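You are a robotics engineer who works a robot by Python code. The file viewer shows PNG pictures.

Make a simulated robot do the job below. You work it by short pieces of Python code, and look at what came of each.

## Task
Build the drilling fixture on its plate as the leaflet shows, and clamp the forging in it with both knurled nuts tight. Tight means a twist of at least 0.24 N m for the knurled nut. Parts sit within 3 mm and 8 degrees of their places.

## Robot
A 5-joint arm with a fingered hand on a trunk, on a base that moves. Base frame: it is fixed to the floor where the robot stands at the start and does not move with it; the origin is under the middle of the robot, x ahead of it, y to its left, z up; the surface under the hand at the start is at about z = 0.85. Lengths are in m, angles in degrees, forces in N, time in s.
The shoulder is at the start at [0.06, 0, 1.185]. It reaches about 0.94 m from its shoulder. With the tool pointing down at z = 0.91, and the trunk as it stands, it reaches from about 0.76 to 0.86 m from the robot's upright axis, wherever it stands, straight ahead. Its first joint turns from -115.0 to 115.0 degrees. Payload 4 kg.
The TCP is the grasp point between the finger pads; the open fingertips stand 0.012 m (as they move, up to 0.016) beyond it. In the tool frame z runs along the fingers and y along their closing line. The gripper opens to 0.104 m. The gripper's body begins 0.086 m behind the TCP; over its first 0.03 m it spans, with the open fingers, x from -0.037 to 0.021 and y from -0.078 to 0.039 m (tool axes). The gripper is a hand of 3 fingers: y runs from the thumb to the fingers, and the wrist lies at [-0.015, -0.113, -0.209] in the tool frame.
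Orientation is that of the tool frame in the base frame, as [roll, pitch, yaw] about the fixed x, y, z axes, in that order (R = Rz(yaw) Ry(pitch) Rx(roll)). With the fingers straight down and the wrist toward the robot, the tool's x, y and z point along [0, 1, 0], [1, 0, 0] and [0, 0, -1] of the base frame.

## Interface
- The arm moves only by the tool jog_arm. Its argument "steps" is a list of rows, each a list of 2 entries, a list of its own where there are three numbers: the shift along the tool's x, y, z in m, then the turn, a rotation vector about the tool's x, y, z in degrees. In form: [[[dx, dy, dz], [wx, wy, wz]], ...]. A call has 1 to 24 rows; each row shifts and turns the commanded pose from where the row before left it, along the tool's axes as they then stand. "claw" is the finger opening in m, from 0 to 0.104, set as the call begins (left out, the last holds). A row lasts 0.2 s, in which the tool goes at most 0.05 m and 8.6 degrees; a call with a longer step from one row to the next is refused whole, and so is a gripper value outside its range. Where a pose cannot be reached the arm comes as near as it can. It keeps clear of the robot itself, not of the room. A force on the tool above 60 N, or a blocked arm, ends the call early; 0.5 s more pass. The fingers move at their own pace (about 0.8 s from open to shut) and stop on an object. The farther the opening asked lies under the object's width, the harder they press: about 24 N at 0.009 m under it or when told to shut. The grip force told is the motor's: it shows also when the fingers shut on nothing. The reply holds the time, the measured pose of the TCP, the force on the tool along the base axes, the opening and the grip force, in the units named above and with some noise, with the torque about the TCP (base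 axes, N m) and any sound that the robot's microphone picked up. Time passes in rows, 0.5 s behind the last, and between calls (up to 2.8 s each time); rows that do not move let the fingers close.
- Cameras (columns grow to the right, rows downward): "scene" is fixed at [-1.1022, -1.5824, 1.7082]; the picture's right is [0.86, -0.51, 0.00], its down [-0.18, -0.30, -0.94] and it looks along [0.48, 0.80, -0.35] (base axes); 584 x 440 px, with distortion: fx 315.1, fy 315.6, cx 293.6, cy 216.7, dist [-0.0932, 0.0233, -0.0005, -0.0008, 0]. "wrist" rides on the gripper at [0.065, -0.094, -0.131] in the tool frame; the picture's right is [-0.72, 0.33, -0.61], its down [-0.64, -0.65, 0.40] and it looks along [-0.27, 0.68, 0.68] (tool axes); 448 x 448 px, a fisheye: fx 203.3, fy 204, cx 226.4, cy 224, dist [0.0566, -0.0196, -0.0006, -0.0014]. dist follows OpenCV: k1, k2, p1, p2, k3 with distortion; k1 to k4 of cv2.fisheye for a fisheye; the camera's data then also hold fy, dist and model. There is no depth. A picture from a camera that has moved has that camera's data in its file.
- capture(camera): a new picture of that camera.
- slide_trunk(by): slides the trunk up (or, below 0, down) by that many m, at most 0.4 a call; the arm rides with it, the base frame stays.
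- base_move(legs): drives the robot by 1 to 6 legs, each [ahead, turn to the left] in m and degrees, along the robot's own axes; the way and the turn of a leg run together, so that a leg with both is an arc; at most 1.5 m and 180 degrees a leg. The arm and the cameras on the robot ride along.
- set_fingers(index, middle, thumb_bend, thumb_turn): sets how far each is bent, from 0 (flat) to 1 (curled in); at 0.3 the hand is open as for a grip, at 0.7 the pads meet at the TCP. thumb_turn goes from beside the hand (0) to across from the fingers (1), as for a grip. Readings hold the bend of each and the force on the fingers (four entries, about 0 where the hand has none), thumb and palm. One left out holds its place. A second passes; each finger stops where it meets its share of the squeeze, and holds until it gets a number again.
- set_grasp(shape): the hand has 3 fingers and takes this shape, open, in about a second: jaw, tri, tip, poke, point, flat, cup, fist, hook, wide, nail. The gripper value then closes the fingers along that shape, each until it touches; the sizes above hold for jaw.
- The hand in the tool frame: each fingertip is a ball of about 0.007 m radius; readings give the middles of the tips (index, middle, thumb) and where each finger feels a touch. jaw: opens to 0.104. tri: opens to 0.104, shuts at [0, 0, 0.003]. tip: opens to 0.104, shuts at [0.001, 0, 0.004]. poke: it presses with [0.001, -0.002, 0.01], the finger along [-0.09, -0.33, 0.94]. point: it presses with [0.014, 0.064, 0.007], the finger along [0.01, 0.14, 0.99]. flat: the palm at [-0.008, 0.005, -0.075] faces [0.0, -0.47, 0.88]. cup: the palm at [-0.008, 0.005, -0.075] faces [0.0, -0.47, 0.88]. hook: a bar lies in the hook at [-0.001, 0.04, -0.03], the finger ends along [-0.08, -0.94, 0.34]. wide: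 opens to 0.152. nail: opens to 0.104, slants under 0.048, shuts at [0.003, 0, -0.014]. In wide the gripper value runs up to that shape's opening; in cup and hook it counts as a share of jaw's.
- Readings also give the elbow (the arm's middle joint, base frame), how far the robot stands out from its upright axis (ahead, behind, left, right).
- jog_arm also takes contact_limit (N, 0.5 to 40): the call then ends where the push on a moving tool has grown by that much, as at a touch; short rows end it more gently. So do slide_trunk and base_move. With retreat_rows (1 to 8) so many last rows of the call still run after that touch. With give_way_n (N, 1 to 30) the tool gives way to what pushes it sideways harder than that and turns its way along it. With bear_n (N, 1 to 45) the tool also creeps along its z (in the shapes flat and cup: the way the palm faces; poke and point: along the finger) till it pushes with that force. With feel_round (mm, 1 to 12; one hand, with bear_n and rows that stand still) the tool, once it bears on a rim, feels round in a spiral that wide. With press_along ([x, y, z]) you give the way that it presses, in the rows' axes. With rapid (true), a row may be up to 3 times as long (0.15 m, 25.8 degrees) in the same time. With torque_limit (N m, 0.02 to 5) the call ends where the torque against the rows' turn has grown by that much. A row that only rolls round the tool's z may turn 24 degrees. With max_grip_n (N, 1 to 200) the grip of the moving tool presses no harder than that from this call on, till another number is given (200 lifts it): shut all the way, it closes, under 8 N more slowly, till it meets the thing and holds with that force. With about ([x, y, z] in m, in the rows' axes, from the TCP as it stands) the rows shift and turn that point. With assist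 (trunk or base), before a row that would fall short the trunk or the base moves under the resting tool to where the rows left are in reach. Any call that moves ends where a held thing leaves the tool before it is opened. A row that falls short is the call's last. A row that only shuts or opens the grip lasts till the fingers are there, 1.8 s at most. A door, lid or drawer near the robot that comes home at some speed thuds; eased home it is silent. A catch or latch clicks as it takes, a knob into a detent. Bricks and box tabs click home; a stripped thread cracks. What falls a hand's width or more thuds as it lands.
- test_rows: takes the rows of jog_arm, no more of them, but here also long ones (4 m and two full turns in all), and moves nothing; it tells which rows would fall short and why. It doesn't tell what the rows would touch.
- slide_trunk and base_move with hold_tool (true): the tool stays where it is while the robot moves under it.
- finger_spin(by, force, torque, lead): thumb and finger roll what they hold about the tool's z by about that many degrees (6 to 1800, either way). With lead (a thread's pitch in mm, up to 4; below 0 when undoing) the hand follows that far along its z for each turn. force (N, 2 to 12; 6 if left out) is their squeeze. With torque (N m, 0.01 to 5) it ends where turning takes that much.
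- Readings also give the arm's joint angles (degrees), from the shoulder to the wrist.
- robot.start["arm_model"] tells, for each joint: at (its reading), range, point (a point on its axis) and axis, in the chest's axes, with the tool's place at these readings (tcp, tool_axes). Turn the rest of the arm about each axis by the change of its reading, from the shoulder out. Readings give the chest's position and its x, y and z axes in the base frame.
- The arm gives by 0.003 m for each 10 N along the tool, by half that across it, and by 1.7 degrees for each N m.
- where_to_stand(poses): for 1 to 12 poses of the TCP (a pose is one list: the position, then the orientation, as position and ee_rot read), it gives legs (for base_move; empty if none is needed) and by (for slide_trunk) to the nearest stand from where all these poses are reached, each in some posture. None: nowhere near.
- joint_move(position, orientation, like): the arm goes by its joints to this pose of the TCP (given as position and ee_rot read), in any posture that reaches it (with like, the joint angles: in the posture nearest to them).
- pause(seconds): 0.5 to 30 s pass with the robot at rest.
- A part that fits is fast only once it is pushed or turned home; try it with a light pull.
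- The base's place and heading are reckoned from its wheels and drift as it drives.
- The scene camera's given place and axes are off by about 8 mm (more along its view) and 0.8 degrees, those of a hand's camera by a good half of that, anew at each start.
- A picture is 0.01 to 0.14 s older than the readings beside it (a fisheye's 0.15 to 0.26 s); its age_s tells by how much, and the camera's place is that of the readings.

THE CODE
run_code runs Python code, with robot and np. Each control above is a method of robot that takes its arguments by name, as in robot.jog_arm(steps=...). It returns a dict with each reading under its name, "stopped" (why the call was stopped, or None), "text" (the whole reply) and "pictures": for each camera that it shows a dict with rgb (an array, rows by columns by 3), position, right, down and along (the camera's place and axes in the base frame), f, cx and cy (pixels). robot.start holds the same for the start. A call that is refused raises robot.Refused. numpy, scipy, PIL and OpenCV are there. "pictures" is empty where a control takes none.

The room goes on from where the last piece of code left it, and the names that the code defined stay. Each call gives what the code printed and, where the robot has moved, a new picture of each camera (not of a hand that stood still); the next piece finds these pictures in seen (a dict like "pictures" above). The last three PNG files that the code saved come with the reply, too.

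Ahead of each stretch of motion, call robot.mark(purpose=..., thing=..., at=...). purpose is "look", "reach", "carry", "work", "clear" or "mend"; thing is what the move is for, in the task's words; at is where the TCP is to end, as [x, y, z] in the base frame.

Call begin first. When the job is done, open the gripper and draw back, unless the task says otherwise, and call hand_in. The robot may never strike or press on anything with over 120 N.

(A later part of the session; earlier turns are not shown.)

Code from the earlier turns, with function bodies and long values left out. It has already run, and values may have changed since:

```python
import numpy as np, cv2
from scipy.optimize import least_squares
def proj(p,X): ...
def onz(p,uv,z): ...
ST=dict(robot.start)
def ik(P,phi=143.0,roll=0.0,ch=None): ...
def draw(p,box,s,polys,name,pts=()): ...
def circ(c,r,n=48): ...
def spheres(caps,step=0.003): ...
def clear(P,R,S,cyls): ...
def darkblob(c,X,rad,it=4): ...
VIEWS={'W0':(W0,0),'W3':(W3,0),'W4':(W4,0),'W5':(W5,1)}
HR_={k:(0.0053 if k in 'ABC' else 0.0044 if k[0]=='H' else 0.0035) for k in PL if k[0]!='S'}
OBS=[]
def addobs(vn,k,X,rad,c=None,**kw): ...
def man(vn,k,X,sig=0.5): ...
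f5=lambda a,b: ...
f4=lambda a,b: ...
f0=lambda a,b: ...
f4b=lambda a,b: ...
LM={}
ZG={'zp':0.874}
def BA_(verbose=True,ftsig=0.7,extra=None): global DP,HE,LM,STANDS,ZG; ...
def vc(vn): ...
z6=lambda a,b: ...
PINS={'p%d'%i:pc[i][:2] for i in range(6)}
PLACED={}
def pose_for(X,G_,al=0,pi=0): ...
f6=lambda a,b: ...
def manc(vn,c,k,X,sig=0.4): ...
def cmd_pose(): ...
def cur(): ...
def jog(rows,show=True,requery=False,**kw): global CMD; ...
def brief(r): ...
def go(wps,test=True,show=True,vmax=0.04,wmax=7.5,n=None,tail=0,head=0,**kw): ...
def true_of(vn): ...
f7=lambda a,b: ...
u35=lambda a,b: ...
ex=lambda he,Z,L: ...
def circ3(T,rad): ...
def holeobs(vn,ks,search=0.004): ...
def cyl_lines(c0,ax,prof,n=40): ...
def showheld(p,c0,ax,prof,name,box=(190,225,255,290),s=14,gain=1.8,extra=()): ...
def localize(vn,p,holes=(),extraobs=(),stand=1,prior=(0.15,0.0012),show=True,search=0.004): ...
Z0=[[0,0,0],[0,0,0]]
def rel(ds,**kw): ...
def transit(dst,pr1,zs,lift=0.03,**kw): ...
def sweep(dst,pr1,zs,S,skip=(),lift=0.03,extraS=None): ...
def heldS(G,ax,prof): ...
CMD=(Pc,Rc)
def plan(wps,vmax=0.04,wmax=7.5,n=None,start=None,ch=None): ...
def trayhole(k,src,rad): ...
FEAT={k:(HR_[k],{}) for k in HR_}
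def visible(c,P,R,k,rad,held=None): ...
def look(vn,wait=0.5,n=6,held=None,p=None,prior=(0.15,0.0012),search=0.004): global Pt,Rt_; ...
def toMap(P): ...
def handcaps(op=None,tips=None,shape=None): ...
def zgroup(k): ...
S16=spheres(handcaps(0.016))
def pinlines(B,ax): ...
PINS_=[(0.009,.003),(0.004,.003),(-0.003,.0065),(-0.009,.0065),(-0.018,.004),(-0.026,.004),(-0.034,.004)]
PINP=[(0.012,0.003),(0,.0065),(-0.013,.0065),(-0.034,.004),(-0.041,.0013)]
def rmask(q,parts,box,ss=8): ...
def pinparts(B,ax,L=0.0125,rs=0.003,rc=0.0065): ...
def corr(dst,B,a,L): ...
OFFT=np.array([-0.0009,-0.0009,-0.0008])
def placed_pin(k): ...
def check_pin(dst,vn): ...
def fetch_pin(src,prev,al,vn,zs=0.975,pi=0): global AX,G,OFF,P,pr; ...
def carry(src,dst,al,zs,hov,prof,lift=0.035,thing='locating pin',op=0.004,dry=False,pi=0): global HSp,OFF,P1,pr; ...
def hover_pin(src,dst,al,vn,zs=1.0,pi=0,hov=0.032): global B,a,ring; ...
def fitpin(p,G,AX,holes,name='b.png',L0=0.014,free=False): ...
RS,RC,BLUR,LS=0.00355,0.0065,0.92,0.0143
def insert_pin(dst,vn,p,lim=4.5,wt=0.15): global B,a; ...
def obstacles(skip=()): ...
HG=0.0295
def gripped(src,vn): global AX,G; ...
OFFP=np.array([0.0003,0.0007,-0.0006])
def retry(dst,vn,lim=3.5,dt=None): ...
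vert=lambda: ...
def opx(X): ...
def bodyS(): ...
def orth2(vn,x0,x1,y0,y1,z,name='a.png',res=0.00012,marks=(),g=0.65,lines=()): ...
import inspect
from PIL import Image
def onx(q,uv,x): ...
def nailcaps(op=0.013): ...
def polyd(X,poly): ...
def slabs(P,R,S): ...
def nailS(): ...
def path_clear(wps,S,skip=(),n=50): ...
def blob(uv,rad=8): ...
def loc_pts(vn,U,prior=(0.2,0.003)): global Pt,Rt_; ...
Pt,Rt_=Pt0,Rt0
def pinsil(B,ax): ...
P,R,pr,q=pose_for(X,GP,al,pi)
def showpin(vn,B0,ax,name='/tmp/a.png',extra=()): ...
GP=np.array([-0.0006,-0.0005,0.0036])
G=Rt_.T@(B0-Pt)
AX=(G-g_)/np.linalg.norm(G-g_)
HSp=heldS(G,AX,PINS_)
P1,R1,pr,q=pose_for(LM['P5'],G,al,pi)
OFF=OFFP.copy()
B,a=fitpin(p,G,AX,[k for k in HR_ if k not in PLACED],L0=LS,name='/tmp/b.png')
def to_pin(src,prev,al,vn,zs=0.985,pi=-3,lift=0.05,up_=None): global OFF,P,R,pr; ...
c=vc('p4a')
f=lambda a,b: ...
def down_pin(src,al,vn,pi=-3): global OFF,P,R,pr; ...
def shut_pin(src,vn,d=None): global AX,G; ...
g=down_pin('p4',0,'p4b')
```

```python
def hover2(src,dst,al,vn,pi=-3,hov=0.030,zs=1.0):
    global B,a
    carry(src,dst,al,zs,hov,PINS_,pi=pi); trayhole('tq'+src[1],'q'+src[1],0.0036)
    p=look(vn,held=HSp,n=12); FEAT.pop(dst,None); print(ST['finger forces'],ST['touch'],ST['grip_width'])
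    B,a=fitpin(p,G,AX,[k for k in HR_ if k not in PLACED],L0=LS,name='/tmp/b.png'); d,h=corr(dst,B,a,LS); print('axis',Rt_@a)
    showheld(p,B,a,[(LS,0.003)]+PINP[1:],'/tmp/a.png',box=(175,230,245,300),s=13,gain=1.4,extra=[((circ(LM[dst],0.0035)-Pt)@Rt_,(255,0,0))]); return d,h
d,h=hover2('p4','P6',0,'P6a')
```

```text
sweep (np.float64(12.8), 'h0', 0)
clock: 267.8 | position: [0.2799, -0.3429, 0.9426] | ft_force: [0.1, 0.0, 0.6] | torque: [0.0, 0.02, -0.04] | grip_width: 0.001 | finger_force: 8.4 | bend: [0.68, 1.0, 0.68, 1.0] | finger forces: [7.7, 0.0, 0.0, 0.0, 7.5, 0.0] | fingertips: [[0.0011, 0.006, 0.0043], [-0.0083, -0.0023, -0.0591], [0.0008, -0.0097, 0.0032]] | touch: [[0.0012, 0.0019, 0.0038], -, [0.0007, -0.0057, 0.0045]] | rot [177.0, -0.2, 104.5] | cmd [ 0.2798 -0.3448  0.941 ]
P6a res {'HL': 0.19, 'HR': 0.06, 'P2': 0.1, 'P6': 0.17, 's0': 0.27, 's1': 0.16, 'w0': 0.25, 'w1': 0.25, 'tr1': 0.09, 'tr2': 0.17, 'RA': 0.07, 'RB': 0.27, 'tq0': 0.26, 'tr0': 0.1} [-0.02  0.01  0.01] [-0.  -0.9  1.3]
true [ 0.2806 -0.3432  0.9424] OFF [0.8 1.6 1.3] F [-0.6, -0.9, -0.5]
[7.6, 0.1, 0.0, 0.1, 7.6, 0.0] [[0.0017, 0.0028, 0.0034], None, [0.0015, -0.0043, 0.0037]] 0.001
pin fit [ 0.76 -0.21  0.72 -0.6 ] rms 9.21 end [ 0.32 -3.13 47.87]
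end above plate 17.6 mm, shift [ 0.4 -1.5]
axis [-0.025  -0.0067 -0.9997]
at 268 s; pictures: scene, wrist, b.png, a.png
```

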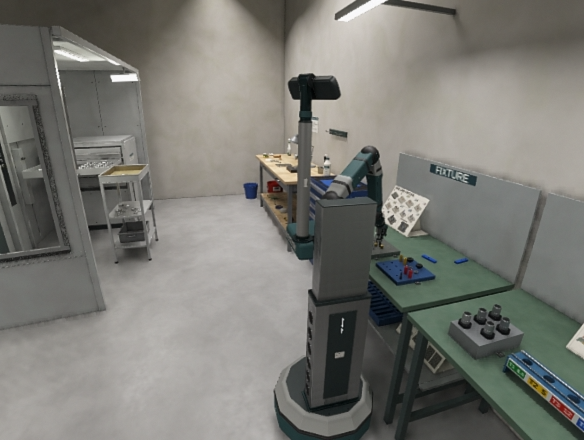

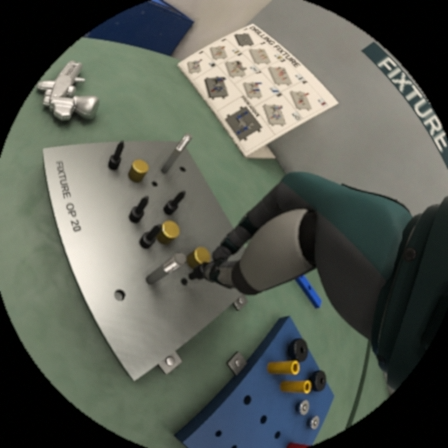

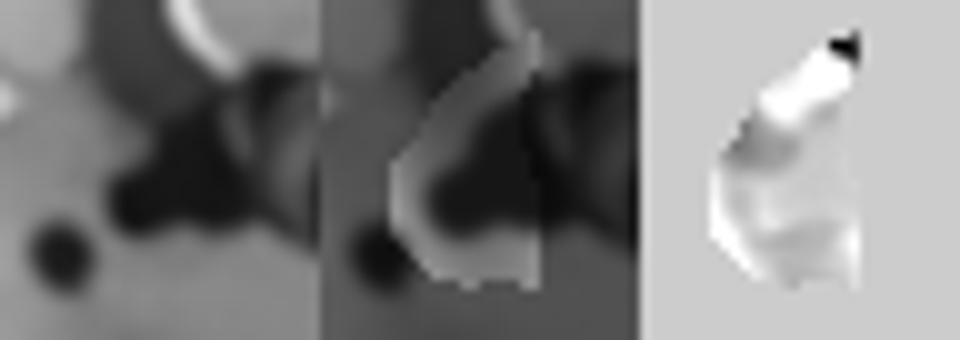

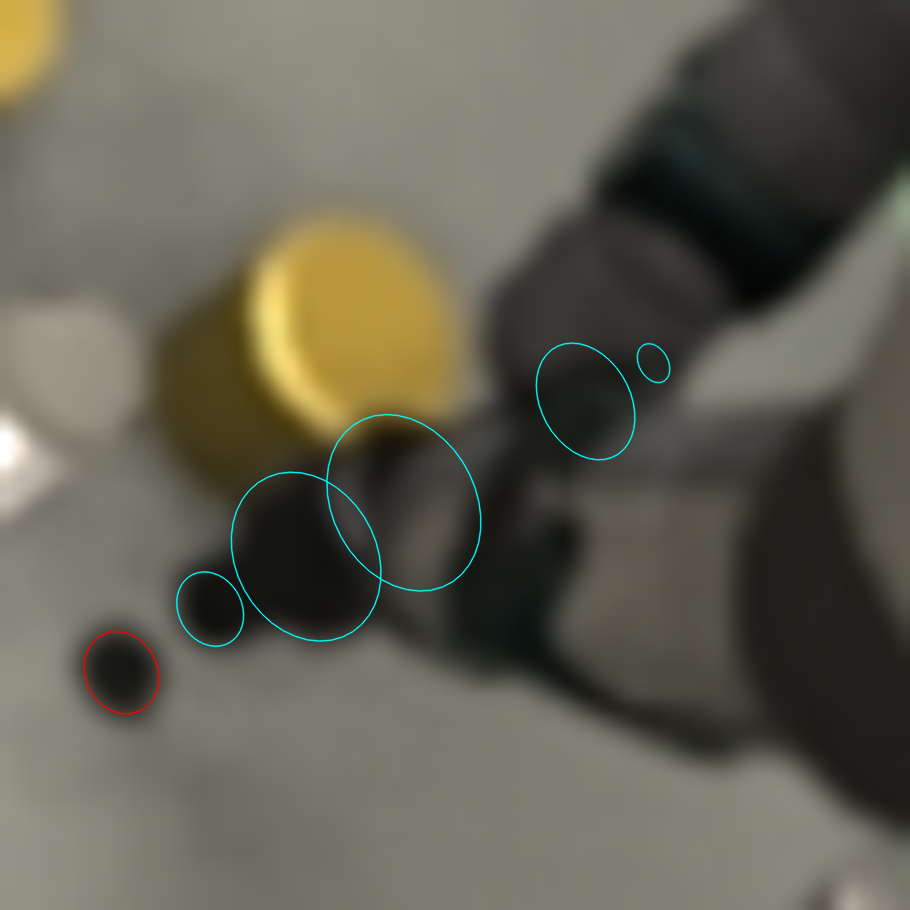

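```python
src_=inspect.getsource(fitpin).replace("def fitpin(p,G,AX,holes,name='b.png',L0=0.014,free=False):","def fitpin(p,G,AX,holes,name='b.png',L0=0.014,free=False,masks=()):").replace("reg&=(xx<0.55)","reg&=(xx<0.55)\n    for mk in masks: reg&=gaussian_filter(rmask(q,mk,box),0.8)<0.1")
exec(src_)
def cylmask(k,r_,h_): return [np.concatenate([(circ(np.r_[LM[k][:2],ZG['zp']+z],r_)-Pt)@Rt_ for z in(0,h_)])]
p=VIEWS['P6a'][0]
B,a=fitpin(p,G,AX,['P6'],L0=LS,name='/tmp/b.png',masks=[cylmask('C',0.0105,0.0195)]); corr('P6',B,a,LS)
ims=[]
for vn in('p4c','P6a','P5f'):
    ims.append(showheld(VIEWS[vn][0],G,AX,[(LS,0.0035),(0,0.0065),(-0.013,0.0065)],'/tmp/a.png',box=(182,240,232,290),s=10,gain=2.6))
Image.fromarray(np.concatenate(ims,1)).save('/tmp/a.png')
```

```text
pin fit [ 0.32  0.04  0.89 -0.65] rms 1.74 end [ 0.49 -3.18 47.83]
end above plate 17.7 mm, shift [ 0.5 -1.7]
at 268 s; pictures: b.png, a.png
```

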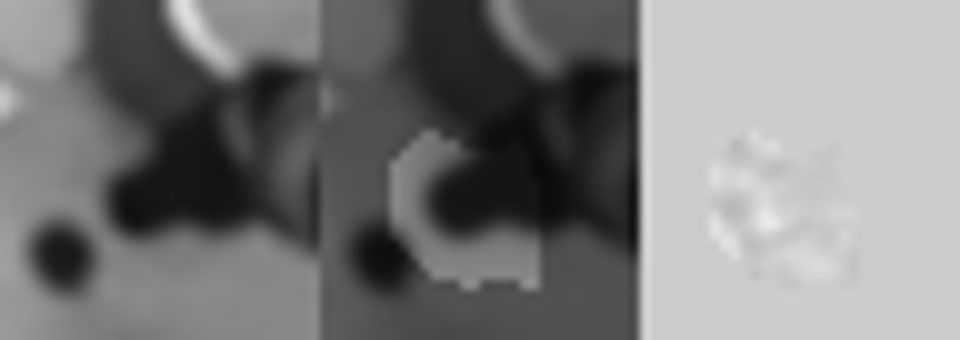

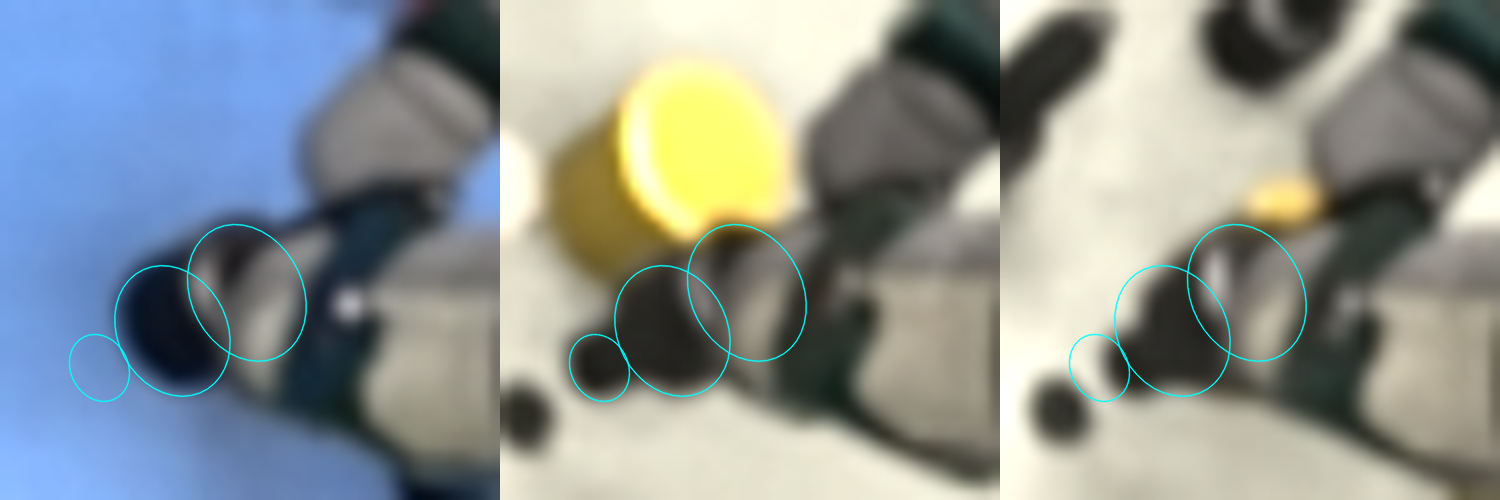

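```python
def insert2(dst,vn,B,a,L,lim=3.0,dz=0.0004,fit=None,stop=0.004):
    d,hh=corr(dst,B,a,L); d=d+0.85*((Pt-CMD[0])-OFFP)*[1,1,0]; hh-=((Pt-CMD[0])-OFFP)[2]; w=hh-stop
    rel([d*.5+[0,0,-w*.3],d*.4+[0,0,-w*.35],d*.1+[0,0,-w*.25],[0,0,-w*.1]],show=False)
    p=look(vn,held=HSp,n=12)
    if fit: B,a=fit(p)
    d,hh=corr(dst,B,a,L); assert np.linalg.norm(d)<0.002
    n=int(np.ceil((L-0.004)/0.003))
    rows=[d*.7+[0,0,-0.0005],d*.3+[0,0,-(hh-0.002)]]+[[0,0,-0.0013]]*4+[[0,0,-0.002]]+[[0,0,-(L-0.0067)/3]]*3+[[0,0,-0.0015]]*3
    return rel(rows,contact_limit=lim)
robot.mark(purpose='work',thing='locating pin',at=P1.tolist())
def fitP6(p):
    global B,a
    B2,a2=fitpin(p,G,AX,['P6'],L0=LS,name='/tmp/b.png',masks=[cylmask('C',0.0105,0.0195)]); print('moved',((B2+a2*LS-B-a*LS)*1e3).round(2)); return B,a
insert2('P6','P6b',B,a,LS,fit=fitP6)
hgt=check_pin('P6','P6c'); print(ST['finger forces'],ST['touch'],ST['grip_width'])
```

```text
end above plate 17.7 mm, shift [ 0.5 -1.7]
P6b res {'HL': 0.11, 'HR': 0.17, 'P2': 0.06, 's0': 0.26, 's1': 0.17, 'w0': 0.29, 'tr1': 0.05, 'tr2': 0.1, 'RA': 0.16, 'RB': 0.2, 'tq0': 0.23, 'tr0': 0.1} [ 0.09  0.03 -0.05] [-0.8  0.7  0.7]
true [ 0.2808 -0.3449  0.9296] OFF [0.1 0.9 0.3] F [-1.0, 0.5, -1.2]
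pin fit [ 0.42 -0.37  1.84 -2.46] rms 2.31 end [ 1.41 -4.93 47.58]
moved [ 0.92 -1.75 -0.25]
end above plate 4.9 mm, shift [0.2 0.1]
clock: 271.8 | position: [0.2822, -0.3453, 0.9255] | ft_force: [-0.1, 0.5, 1.4] | torque: [-0.02, 0.0, -0.02] | grip_width: 0.0031 | finger_force: 8.2 | bend: [0.68, 1.0, 0.67, 1.0] | finger forces: [8.0, 0.0, 0.1, 0.0, 8.1, 0.0] | fingertips: [[0.0011, 0.006, 0.0043], [-0.0083, -0.0023, -0.0591], [-0.0002, -0.0102, 0.0019]] | touch: [[0.001, 0.0035, 0.0045], -, [-0.0002, -0.0053, 0.0028]] | stopped in row 7: the force on the tool changed by as much as was asked; the commanded pose now lies on the row's line, as far along as the tool got | rot [177.0, -0.1, 104.4] | cmd [ 0.2813 -0.3456  0.924 ]
P6c res {'HL': 0.17, 'HR': 0.22, 'P2': 0.2, 's0': 0.25, 's1': 0.24, 'w0': 0.41, 'tr1': 0.06, 'tr2': 0.11, 'RA': 0.06, 'RB': 0.33, 'tq0': 0.2, 'tr0': 0.09} [0.05 0.   0.03] [-0.9 -0.2 -0.7]
true [ 0.2807 -0.3454  0.9249] OFF [-0.7  0.3  0.9] F [-0.3, 0.0, 0.3]
hole in tool [ 0.001  -0.0027  0.0481] shoulder above plate 14.5 mm
[7.9, 0.1, 0.1, 0.0, 8.0, 0.0] [[0.0005, 0.0031, 0.0045], None, [0.0004, -0.0052, 0.0029]] 0.0031
at 272 s; pictures: scene, wrist, b.png, a.png
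```

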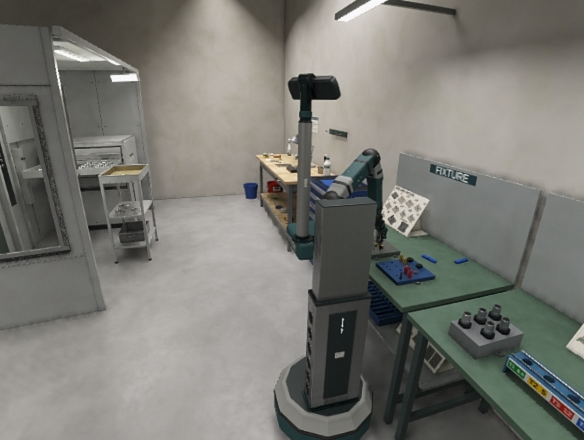

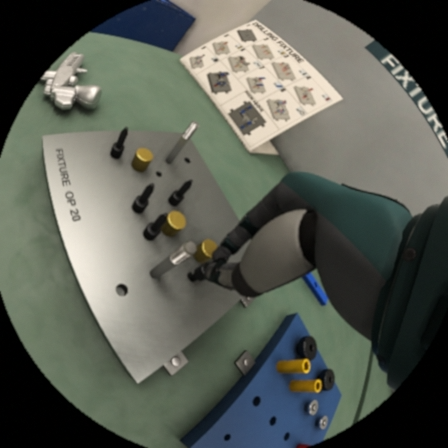

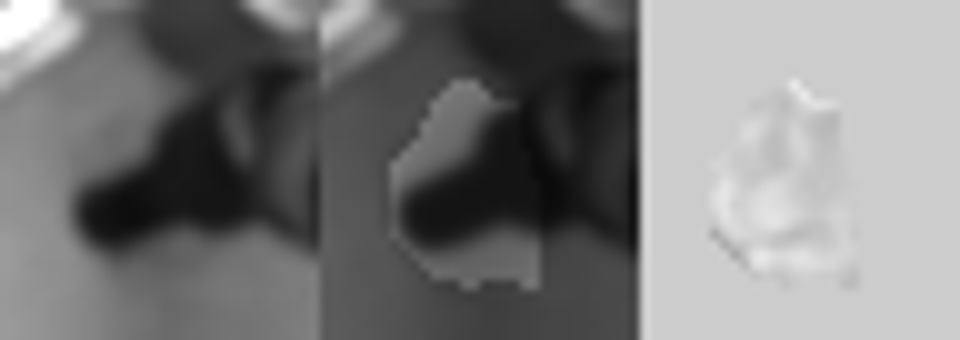

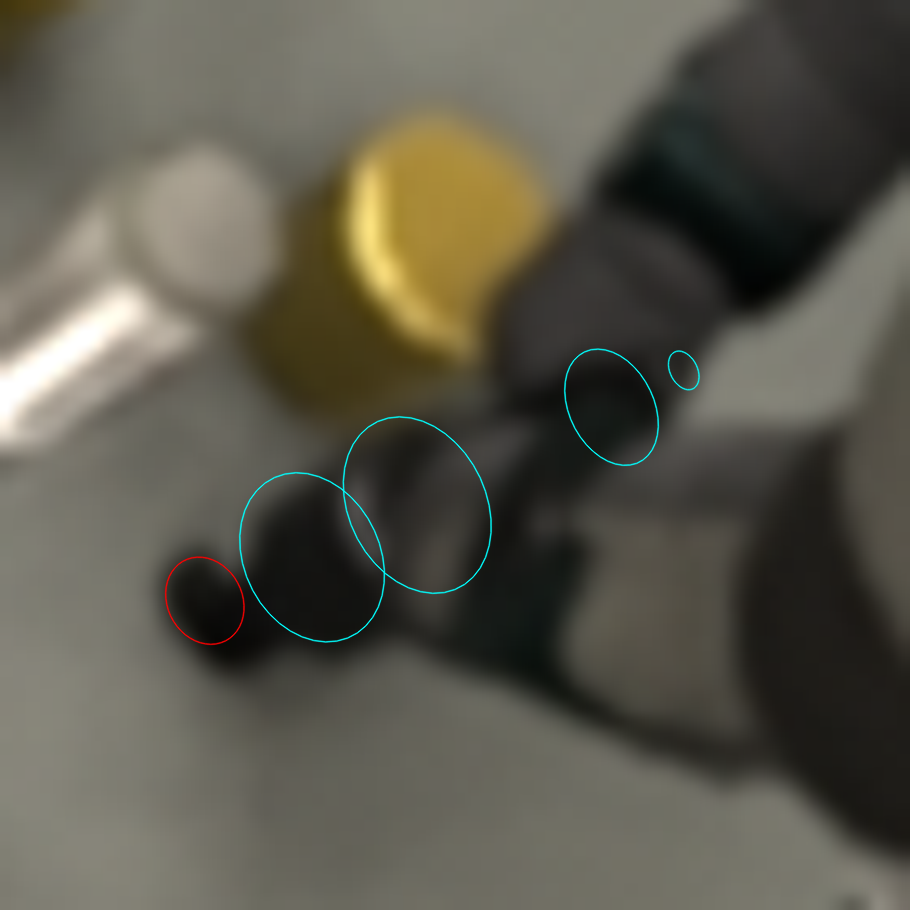

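```python
p=VIEWS['P6c'][0]
G2=G+[-0.0008,-0.0005,0]; AX2=np.array([-0.04,-0.08,1]); AX2/=np.linalg.norm(AX2)
B,a=fitpin(p,G2,AX2,['P6'],L0=LS,name='/tmp/b.png',masks=[cylmask('C',0.0105,0.0195)]); d,hh=corr('P6',B,a,LS); print(B,a,Rt_@a,'grip point',B-a*HG)
ims=[]
for vn in('P6a','P6b','P6c'):
    ims.append(showheld(VIEWS[vn][0],B,a,[(LS,0.0035),(0,0.0065),(-0.013,0.0065)],'/tmp/a.png',box=(182,240,232,290),s=10,gain=2.6))
Image.fromarray(np.concatenate(ims,1)).save('/tmp/a.png')
```

```text
pin fit [-0.66 -0.22  0.21 -1.33] rms 3.12 end [-1.56 -4.81 47.72]
end above plate 0.2 mm, shift [1.4 3. ]
[-0.0018 -0.0026  0.0336] [ 0.0206 -0.1566  0.9875] [-0.1105 -0.0064 -0.9938] grip point [-0.0025  0.002   0.0045]
at 272 s; pictures: b.png, a.png
```

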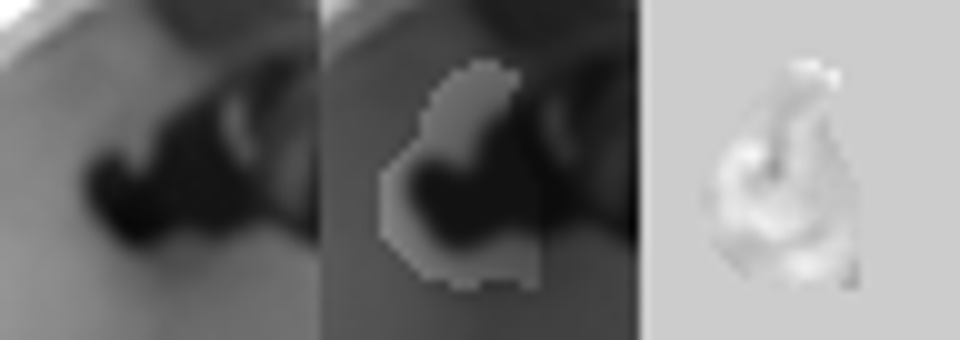

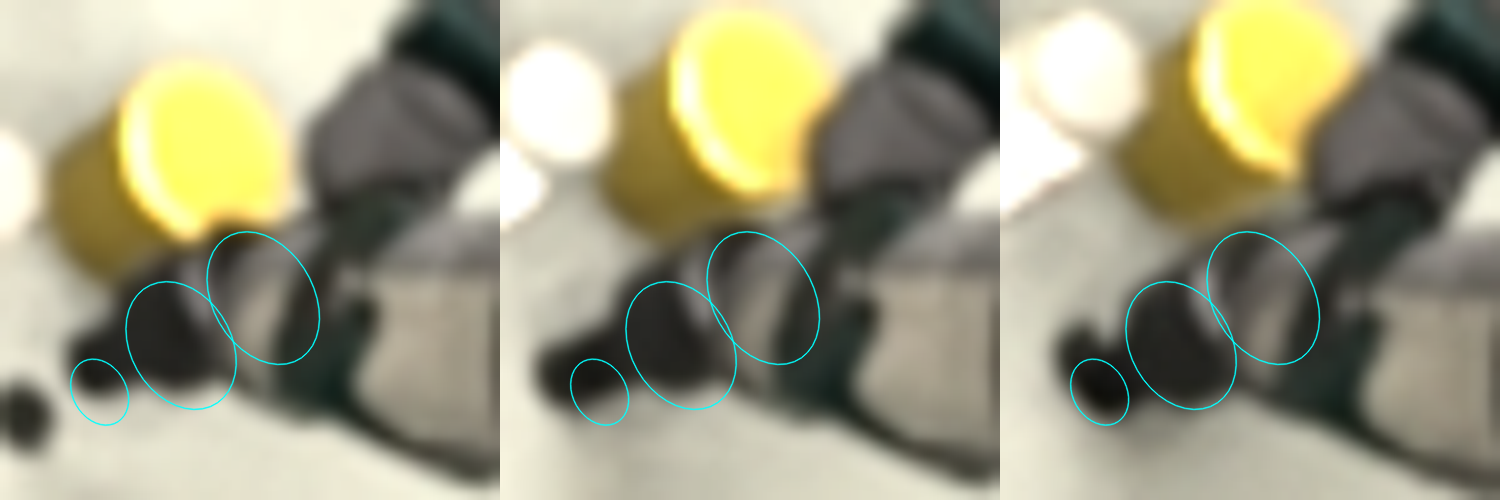

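```python
E=B+a*LS; g_=np.array([-0.0006,-0.0009,0.0041]); AX=(E-g_)/np.linalg.norm(E-g_); G=E-AX*LS; HSp=heldS(G,AX,PINS_)
r=least_squares(lambda v:pose_for(LM['P6'],G,*v)[1]@AX-[0,0,-1],[0,-3]); al,pi=r.x; print(al,pi)
P1,R1,pr,q=pose_for(LM['P6'],G,al,pi); print(clear(P1,R1,spheres(handcaps(0.016)),obstacles()))
OFFP=np.array([0.0,0.0003,0.0]); OFF=OFFP.copy()
robot.mark(purpose='mend',thing='locating pin',at=P1.tolist())
pr0=np.array(cur()[2:])
go([np.r_[CMD[0]+OFF+[0,0,0.003],pr0],np.r_[P1+[0,0,LS+0.013],pr]],vmax=0.005,wmax=2,show=False)
p=look('P6d',held=HSp,n=14); print(ST['finger forces'],ST['touch'],ST['grip_width'])
B,a=fitpin(p,G,AX,['P6'],L0=LS,name='/tmp/b.png',masks=[cylmask('C',0.0105,0.0195)]); d,hh=corr('P6',B,a,LS); print(B,a,Rt_@a,'grip point',B-a*HG)
showheld(p,B,a,[(LS,0.003)]+PINP[1:],'/tmp/a.png',box=(175,230,245,300),s=13,gain=1.4,extra=[((circ(LM['P6'],0.0035)-Pt)@Rt_,(255,0,0))]);
```

```text
1.2544931805688018 -5.124649684470287
(np.float64(0.005345165450018965), 'C')
P6d res {'HL': 0.09, 'HR': 0.19, 'P2': 0.03, 's0': 0.19, 's1': 0.14, 'w0': 0.16, 'w1': 0.35, 'tr1': 0.12, 'tr2': 0.17, 'RA': 0.04, 'RB': 0.24, 'tq0': 0.29, 'tr0': 0.08} [0.02 0.05 0.  ] [0.1 0.  0.2]
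true [ 0.2793 -0.3442  0.9379] OFF [-1.2 -0.   0.1] F [-0.7, 0.7, -0.3]
[7.4, 0.1, 0.1, 0.1, 7.4, 0.0] [[0.0013, 0.0027, 0.0035], None, [-0.0001, -0.0048, 0.003]] 0.0033
pin fit [ 0.66  0.66  1.62 -0.45] rms 2.04 end [ 0.06 -5.24 47.57]
end above plate 13.3 mm, shift [ 2.1 -1.1]
[-0.0006 -0.0029  0.0335] [ 0.045  -0.1651  0.9852] [-0.0928  0.0477 -0.9945] grip point [-0.0019  0.002   0.0044]
at 274 s; pictures: scene, wrist, b.png, a.png
```

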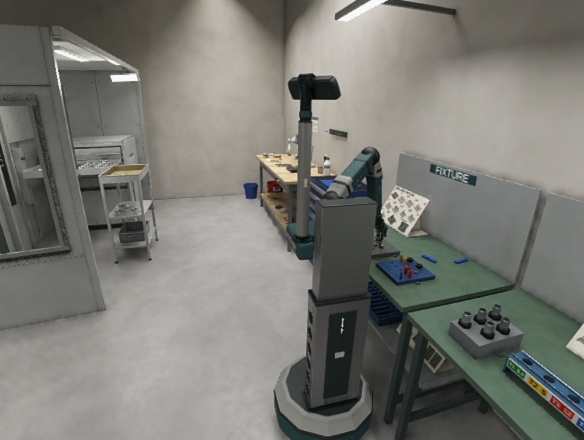

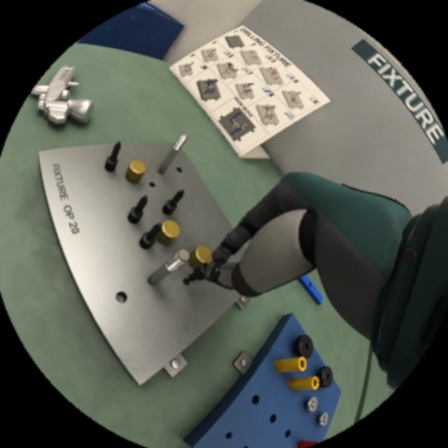

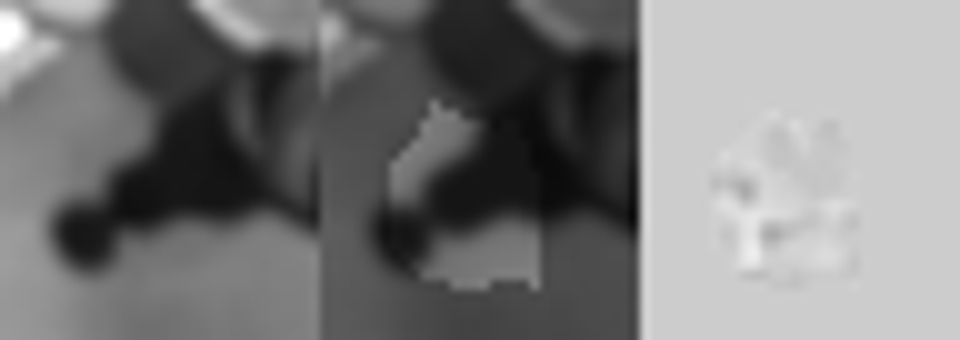

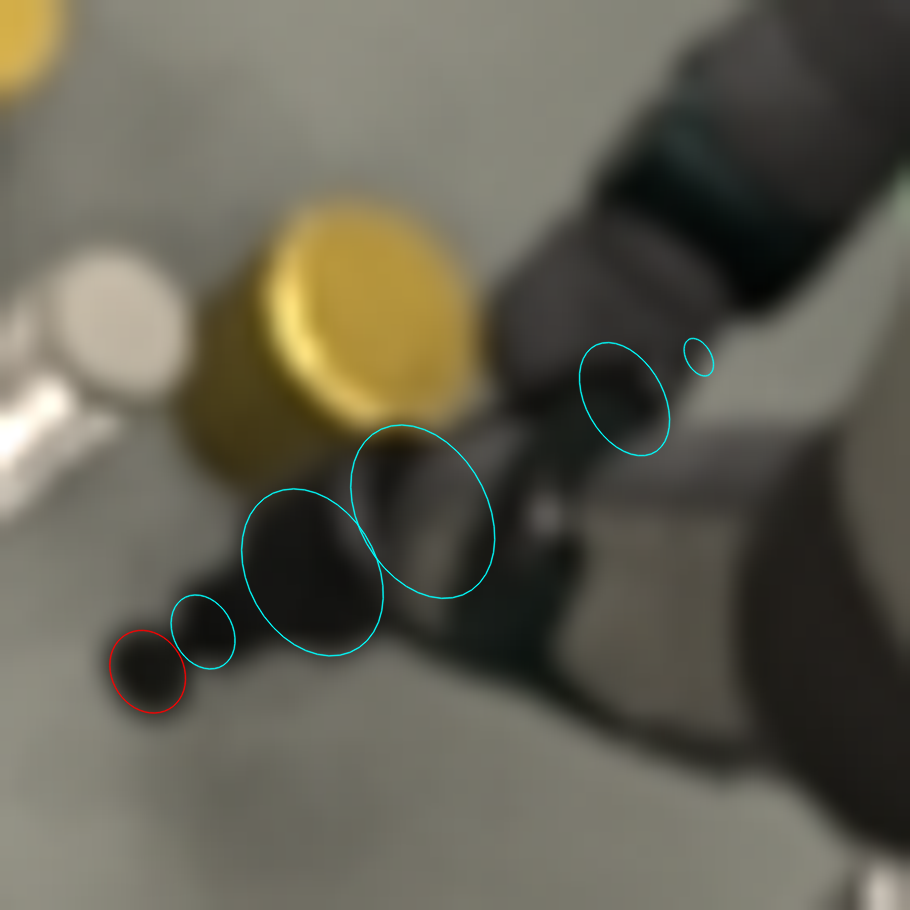

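```python
rel([[0.0010,-0.0005,0.0003],[0.0004,-0.0002,0.0002]],show=False)
p=look('P6e',held=HSp,n=14); print(ST['finger forces'],ST['touch'],ST['grip_width'])
B,a=fitpin(p,G,AX,['P6'],L0=LS,name='/tmp/b.png',masks=[cylmask('C',0.0105,0.0195)]); d,hh=corr('P6',B,a,LS); print(B,a,Rt_@a,'grip point',B-a*HG)
```

```text
P6e res {'HL': 0.19, 'HR': 0.09, 'P2': 0.04, 's0': 0.16, 's1': 0.18, 'w0': 0.31, 'w1': 0.19, 'tr1': 0.13, 'tr2': 0.18, 'RA': 0.06, 'RB': 0.3, 'tq0': 0.35, 'tr0': 0.1} [-0.01  0.1   0.01] [-0.5 -0.1 -1.1]
true [ 0.2803 -0.3458  0.9384] OFF [-1.6 -0.9  0.1] F [-0.7, -0.4, -0.6]
[7.3, 0.1, 0.0, 0.0, 7.4, 0.0] [[0.0008, 0.0025, 0.0041], None, [0.0003, -0.0041, 0.0024]] 0.0033
pin fit [ 0.61  0.74  1.44 -0.05] rms 1.58 end [-0.12 -4.85 47.63]
end above plate 13.7 mm, shift [0.6 0.6]
[-0.0006 -0.0028  0.0335] [ 0.0358 -0.1436  0.989 ] [-0.0689  0.0421 -0.9967] grip point [-0.0017  0.0014  0.0043]
at 275 s; pictures: scene, wrist, b.png
```

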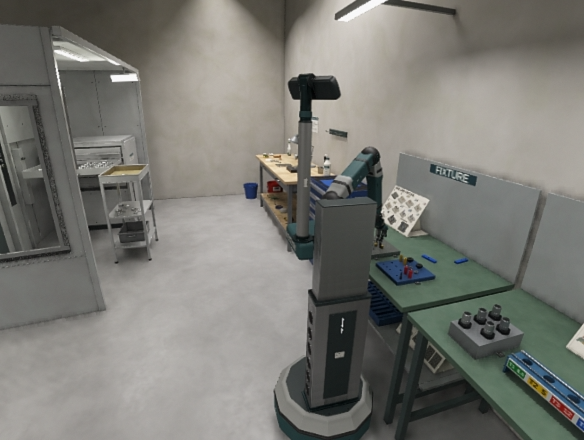

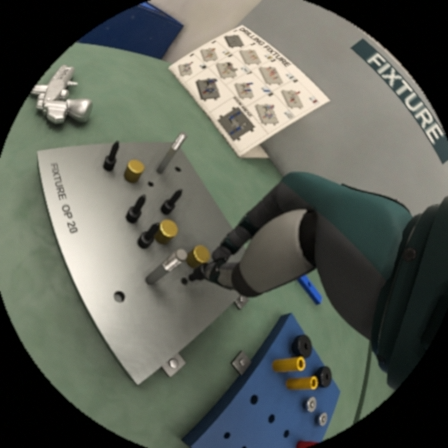

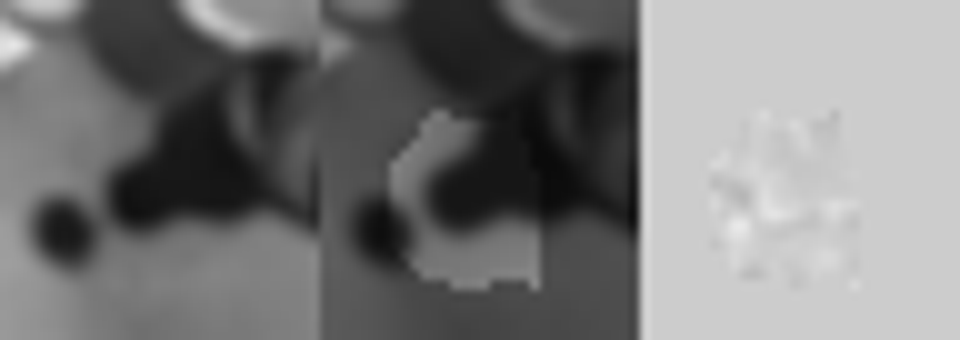

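```python
def servo(dst,vn,B,a,L,stop=0.002,tol=0.00035,first=None,nmax=3):
    d,hh=corr(dst,B,a,L); w=hh-stop
    if first is not None: d=d+first
    rel([d*.5+[0,0,-w*.3],d*.4+[0,0,-w*.35],d*.1+[0,0,-w*.25],[0,0,-w*.1]],show=False)
    for i in range(nmax):
        look(vn+str(i),held=HSp,n=12); d,hh=corr(dst,B,a,L)
        if np.linalg.norm(d)<tol or i==nmax-1: break
        rel([d*.9+[0,0,-min(0.0005,max(0,hh-0.0012))]],show=False)
    return d,hh
def push_in(d,hh,L,lim=2.5):
    rows=[d*.7+[0,0,-min(hh*.5,0.0012)]]+[[0,0,-0.0011]]*4+[[0,0,-0.002]]; left=hh+L+0.003+sum(r_[2] for r_ in rows)-0.0045
    n=int(np.ceil(left/0.003)); rows+=[[0,0,-left/n]]*n+[[0,0,-0.0015]]*3
    return rel(rows,contact_limit=lim)
robot.mark(purpose='work',thing='locating pin',at=P1.tolist())
d,hh=servo('P6','P6f',B,a,LS,first=np.array([-0.0004,-0.0003,0]))
if np.linalg.norm(d)<0.0005:
    push_in(d,hh,LS); hgt=check_pin('P6','P6g'); print(ST['finger forces'],ST['touch'],ST['grip_width'])
```

```text
end above plate 13.7 mm, shift [0.6 0.6]
P6f0 res {'HL': 0.2, 'HR': 0.19, 'P2': 0.14, 's0': 0.18, 's1': 0.13, 'w0': 0.18, 'tr1': 0.1, 'RA': 0.05, 'RB': 0.38, 'tq0': 0.3, 'tr0': 0.13} [ 0.05  0.04 -0.01] [ 0.7 -0.3  0.4]
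true [ 0.2818 -0.3444  0.9275] OFF [-0.3  0.2  0.9] F [0.0, 0.0, 0.3]
end above plate 2.8 mm, shift [-0.8 -0.9]
P6f1 res {'HL': 0.06, 'HR': 0.11, 'P2': 0.03, 's0': 0.28, 's1': 0.08, 'w0': 0.12, 'tr1': 0.14, 'RA': 0.1, 'RB': 0.26, 'tr0': 0.12} [-0.07  0.06  0.05] [-0.7 -1.   0.5]
true [ 0.2814 -0.3453  0.926 ] OFF [ 0.1  0.1 -0.1] F [-0.1, 0.5, 0.5]
end above plate 1.3 mm, shift [-0.5  0.1]
P6f2 res {'HL': 0.1, 'HR': 0.14, 'P2': 0.11, 's0': 0.12, 's1': 0.07, 'w0': 0.3, 'tr1': 0.07, 'RA': 0.05, 'RB': 0.29, 'tq0': 0.2, 'tr0': 0.13} [ 0.05  0.09 -0.01] [-1.1 -0.   0.1]
true [ 0.2802 -0.3456  0.9258] OFF [-0.7 -0.3 -0.1] F [0.6, -0.1, -0.7]
end above plate 1.2 mm, shift [0.8 0.4]
at 278 s; pictures: scene, wrist
```

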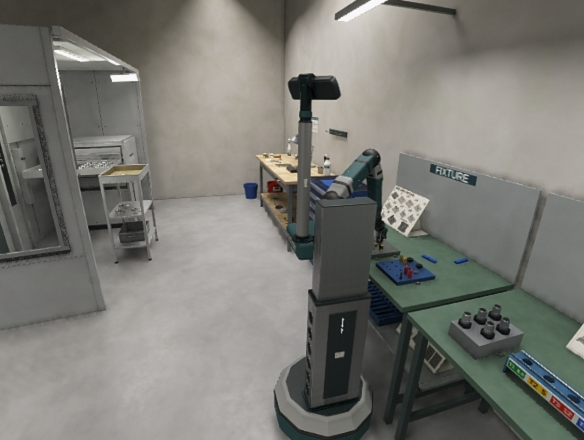

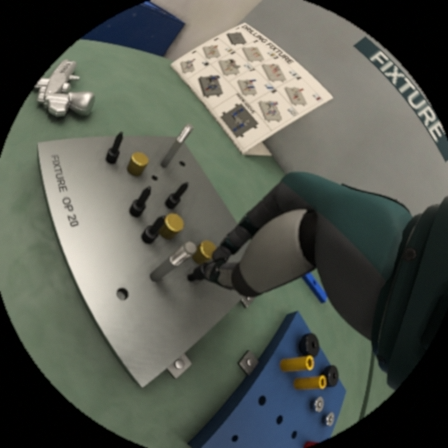

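```python
push_in(np.array([0.00055,0.0001,0])/.7,hh,LS,lim=2.2); hgt=check_pin('P6','P6g'); print(ST['finger forces'],ST['touch'],ST['grip_width'])
```

```text
clock: 281.5 | position: [0.2809, -0.3451, 0.9105] | ft_force: [-0.4, 0.5, 0.6] | torque: [0.0, 0.01, -0.04] | grip_width: 0.0033 | finger_force: 8.4 | bend: [0.68, 1.0, 0.67, 1.0] | finger forces: [7.6, 0.0, 0.0, 0.0, 7.8, 0.1] | fingertips: [[0.0011, 0.006, 0.0043], [-0.0083, -0.0023, -0.0591], [0.0022, -0.0113, 0.0031]] | touch: [[0.0007, 0.0033, 0.0033], -, [0.0009, -0.0051, 0.0031]] | stopped in row 12: the force on the tool changed by as much as was asked; the commanded pose now lies on the row's line, as far along as the tool got | rot [175.0, -1.3, 103.0] | cmd [ 0.2817 -0.3454  0.9099]
P6g res {'HL': 0.04, 'HR': 0.09, 'P2': 0.21, 's0': 0.13, 's1': 0.18, 'w0': 0.18, 'tr1': 0.16, 'RA': 0.07, 'RB': 0.36, 'tr0': 0.13} [0.07 0.04 0.  ] [-0.5  0.1  0.3]
true [ 0.2808 -0.3448  0.9101] OFF [-1.   0.6  0.2] F [0.0, 0.5, 0.6]
hole in tool [-0.0002 -0.0035  0.0331] shoulder above plate -0.3 mm
[7.7, 0.0, 0.0, 0.1, 7.9, 0.1] [[0.0008, 0.0026, 0.0046], None, [0.0012, -0.005, 0.0029]] 0.0033
at 282 s; pictures: scene, wrist, a.png
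```

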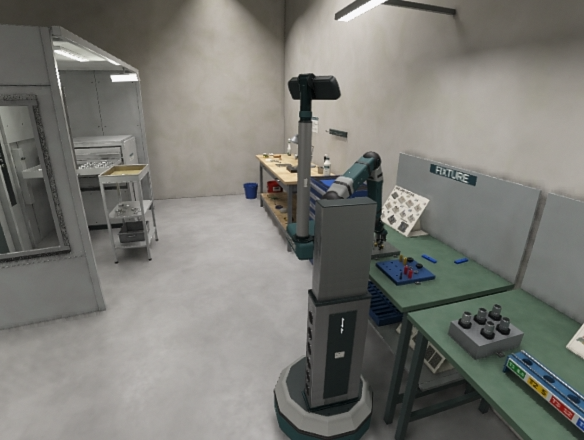

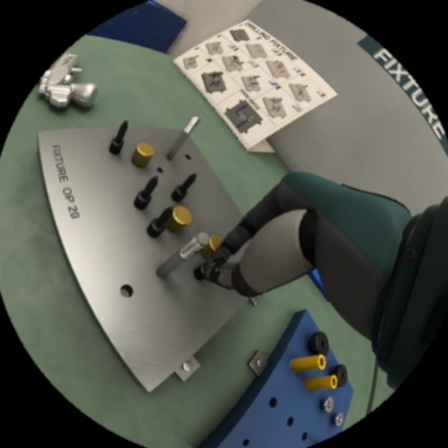

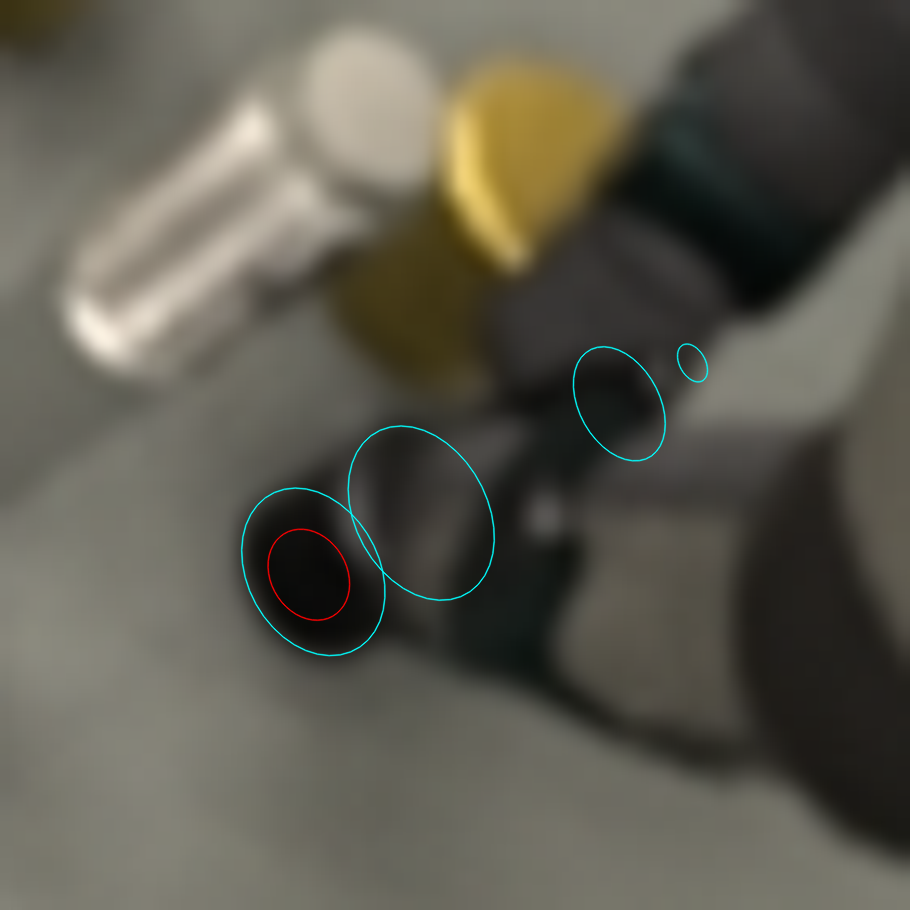

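```python
placed_pin('P6'); OFFP=np.array([-0.0003,0.0002,0.0])
for al in(-35,-31,-27,-23,-19,15,20,25):
    P1,R1,pr,q=pose_for(LM['P2']+[0,0,HG],GP,al,-3); P2_,R2,_,q2_=pose_for(np.r_[PINS['p5'],ZG['zt']+HG],GP,al,-3)
    f=lambda c:(round(c[0]*1e3,1),c[1])
    print(al,'P2',f(min(clear(P1+[0,0,z],R1,S16,obstacles()) for z in(0,.01,.02,.03,.04))),'tray',f(clear(P2_,R2,S16,obstacles(['p5']))),ik(P2_,*pr)[2],q2_.round(0))
```

```text
-35 P2 (np.float64(10.2), 'A') tray (np.float64(20.0), 'h0') True [ 96.  60.   0. 140.   0. -71. -47.]
-31 P2 (np.float64(10.0), 'SLt') tray (np.float64(17.9), 'h0') True [ 97.  58.   0. 140.   0. -67. -43.]
-27 P2 (np.float64(8.9), 'SLt') tray (np.float64(16.2), 'h0') True [ 97.  56.   0. 139.   0. -63. -38.]
-23 P2 (np.float64(5.6), 'SLt') tray (np.float64(15.3), 'h0') True [ 98.  55.   0. 139.   0. -59. -33.]
-19 P2 (np.float64(2.2), 'SLt') tray (np.float64(15.3), 'h0') True [ 98.  54.   0. 139.   0. -56. -28.]
15 P2 (np.float64(-3.9), 'SLt') tray (np.float64(16.5), 'h1') True [103.  55.   0. 139.   0. -56.  23.]
20 P2 (np.float64(-0.2), 'SLt') tray (np.float64(20.1), 'h1') True [104.  57.   0. 139.   0. -60.  29.]
25 P2 (np.float64(3.3), 'SLt') tray (np.float64(23.3), 'h1') True [104.  59.   0. 140.   0. -65.  36.]
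at 282 s; pictures: none, as the robot has not moved
```

```python
to_pin('p5','P6',-26,'p5a')
```

```text
sweep (np.float64(6.2), 'C', 0) [ 97.  56.   0. 139.   0. -62. -37.]
p5a res {'h0': 0.25, 'w0': 0.23, 'tr1': 0.09, 'tr2': 0.15, 'tq0': 0.04, 'tq1': 0.07, 'tq2': 0.05, 'tq3': 0.04, 'tr0': 0.03, 'tq4': 0.09} [-0.01 -0.12 -0.02] [-1.9 -0.2 -0.7]
true [ 0.1321 -0.6494  0.9182] OFF [-2.1 -0.4 -0.5] F [-0.7, 0.3, 0.2]
err [ 1.2 -0.5 -0.3]
at 287 s; pictures: scene, wrist, a.png
```

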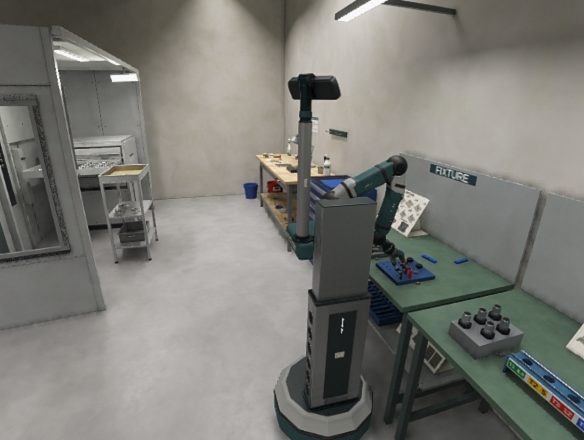

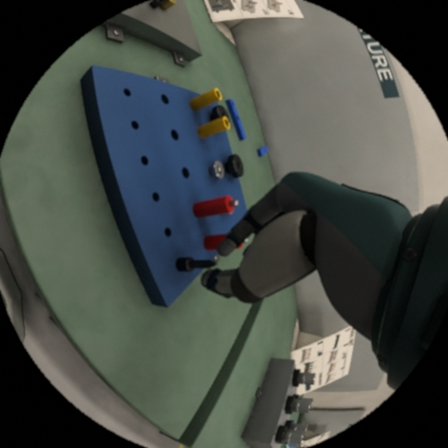

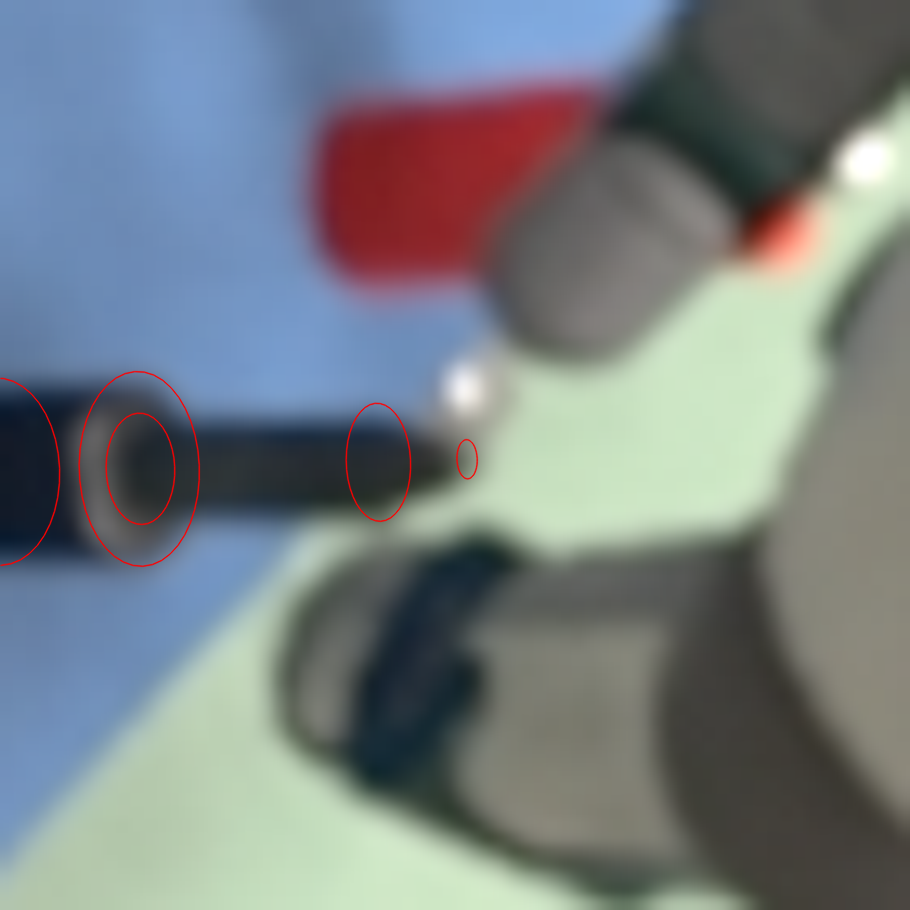

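```python
def showpin(vn,B0,ax,name='/tmp/a.png',extra=()):
    c=vc(vn); q2=dict(c); q2['rgb']=np.clip((c['rgbf']/255)**0.7*400,0,255).astype(np.uint8); uv=proj(c,B0+ax*0.02)[0].astype(int)
    draw(q2,(uv[0]-35,uv[1]-35,uv[0]+35,uv[1]+35),13,pinsil(B0,ax)+list(extra),name)
def pinsil(B,ax): return [(L,(255,0,0)) for L in cyl_lines(B,ax,[(0,.0065),(0.013,.0065),(0.013,.0035),(0.034,.0035),(0.041,.0011)])]
PINS['p5']=PINS['p5']+[-0.0002,-0.0001]
g=down_pin('p5',-26,'p5b')
if abs(g[0]-GP[0])<0.0006 and abs(g[1]-GP[1])<0.001: shut_pin('p5','p5c')
```

```text
p5b res {'w0': 0.18, 'tr1': 0.06, 'tr2': 0.14, 'tq0': 0.03, 'tq1': 0.07, 'tq2': 0.05, 'tq3': 0.17, 'tr0': 0.06, 'tq4': 0.09} [ 0.03 -0.11 -0.01] [-0.8 -0.2 -0.7]
true [ 0.1326 -0.6495  0.9045] OFF [-1.8 -0.1 -0.1] F [0.7, -0.3, 0.2]
grip point [-0.9 -0.1  4.5]
clock: 290.1 | position: [0.1338, -0.6485, 0.9063] | ft_force: [0.0, 0.6, 0.0] | mean force: [0.17, -0.05, -0.05] | torque: [0.0, -0.04, -0.01] | grip_width: 0.0025 | finger_force: 8.1 | bend: [0.69, 0.97, 0.67, 1.0] | finger forces: [7.3, 0.0, 0.0, 0.0, 7.3, 0.1] | fingertips: [[0.0014, 0.0073, 0.0046], [-0.0084, -0.0031, -0.053], [-0.0003, -0.0109, 0.003]] | touch: [[0.0017, 0.0019, 0.0054], -, [-0.0001, -0.0057, 0.003]] | rot [176.5, 26.1, 94.7] | cmd [ 0.1344 -0.6493  0.9047]
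p5c res {'w0': 0.15, 'tr1': 0.04, 'tr2': 0.05, 'tq0': 0.08, 'tq1': 0.03, 'tq2': 0.05, 'tq3': 0.11, 'tr0': 0.04, 'tq4': 0.09} [ 0.02 -0.12  0.  ] [-0.8 -0.3 -0.7]
true [ 0.1327 -0.6495  0.9045] OFF [-1.7 -0.2 -0.1] F [0.0, 0.6, 0.0]
[ 0.0121 -0.0018  0.0309] [ 0.4401 -0.0547  0.8963] grip point [-0.8465 -0.1677  4.4096]
at 290 s; pictures: scene, wrist, a.png
```

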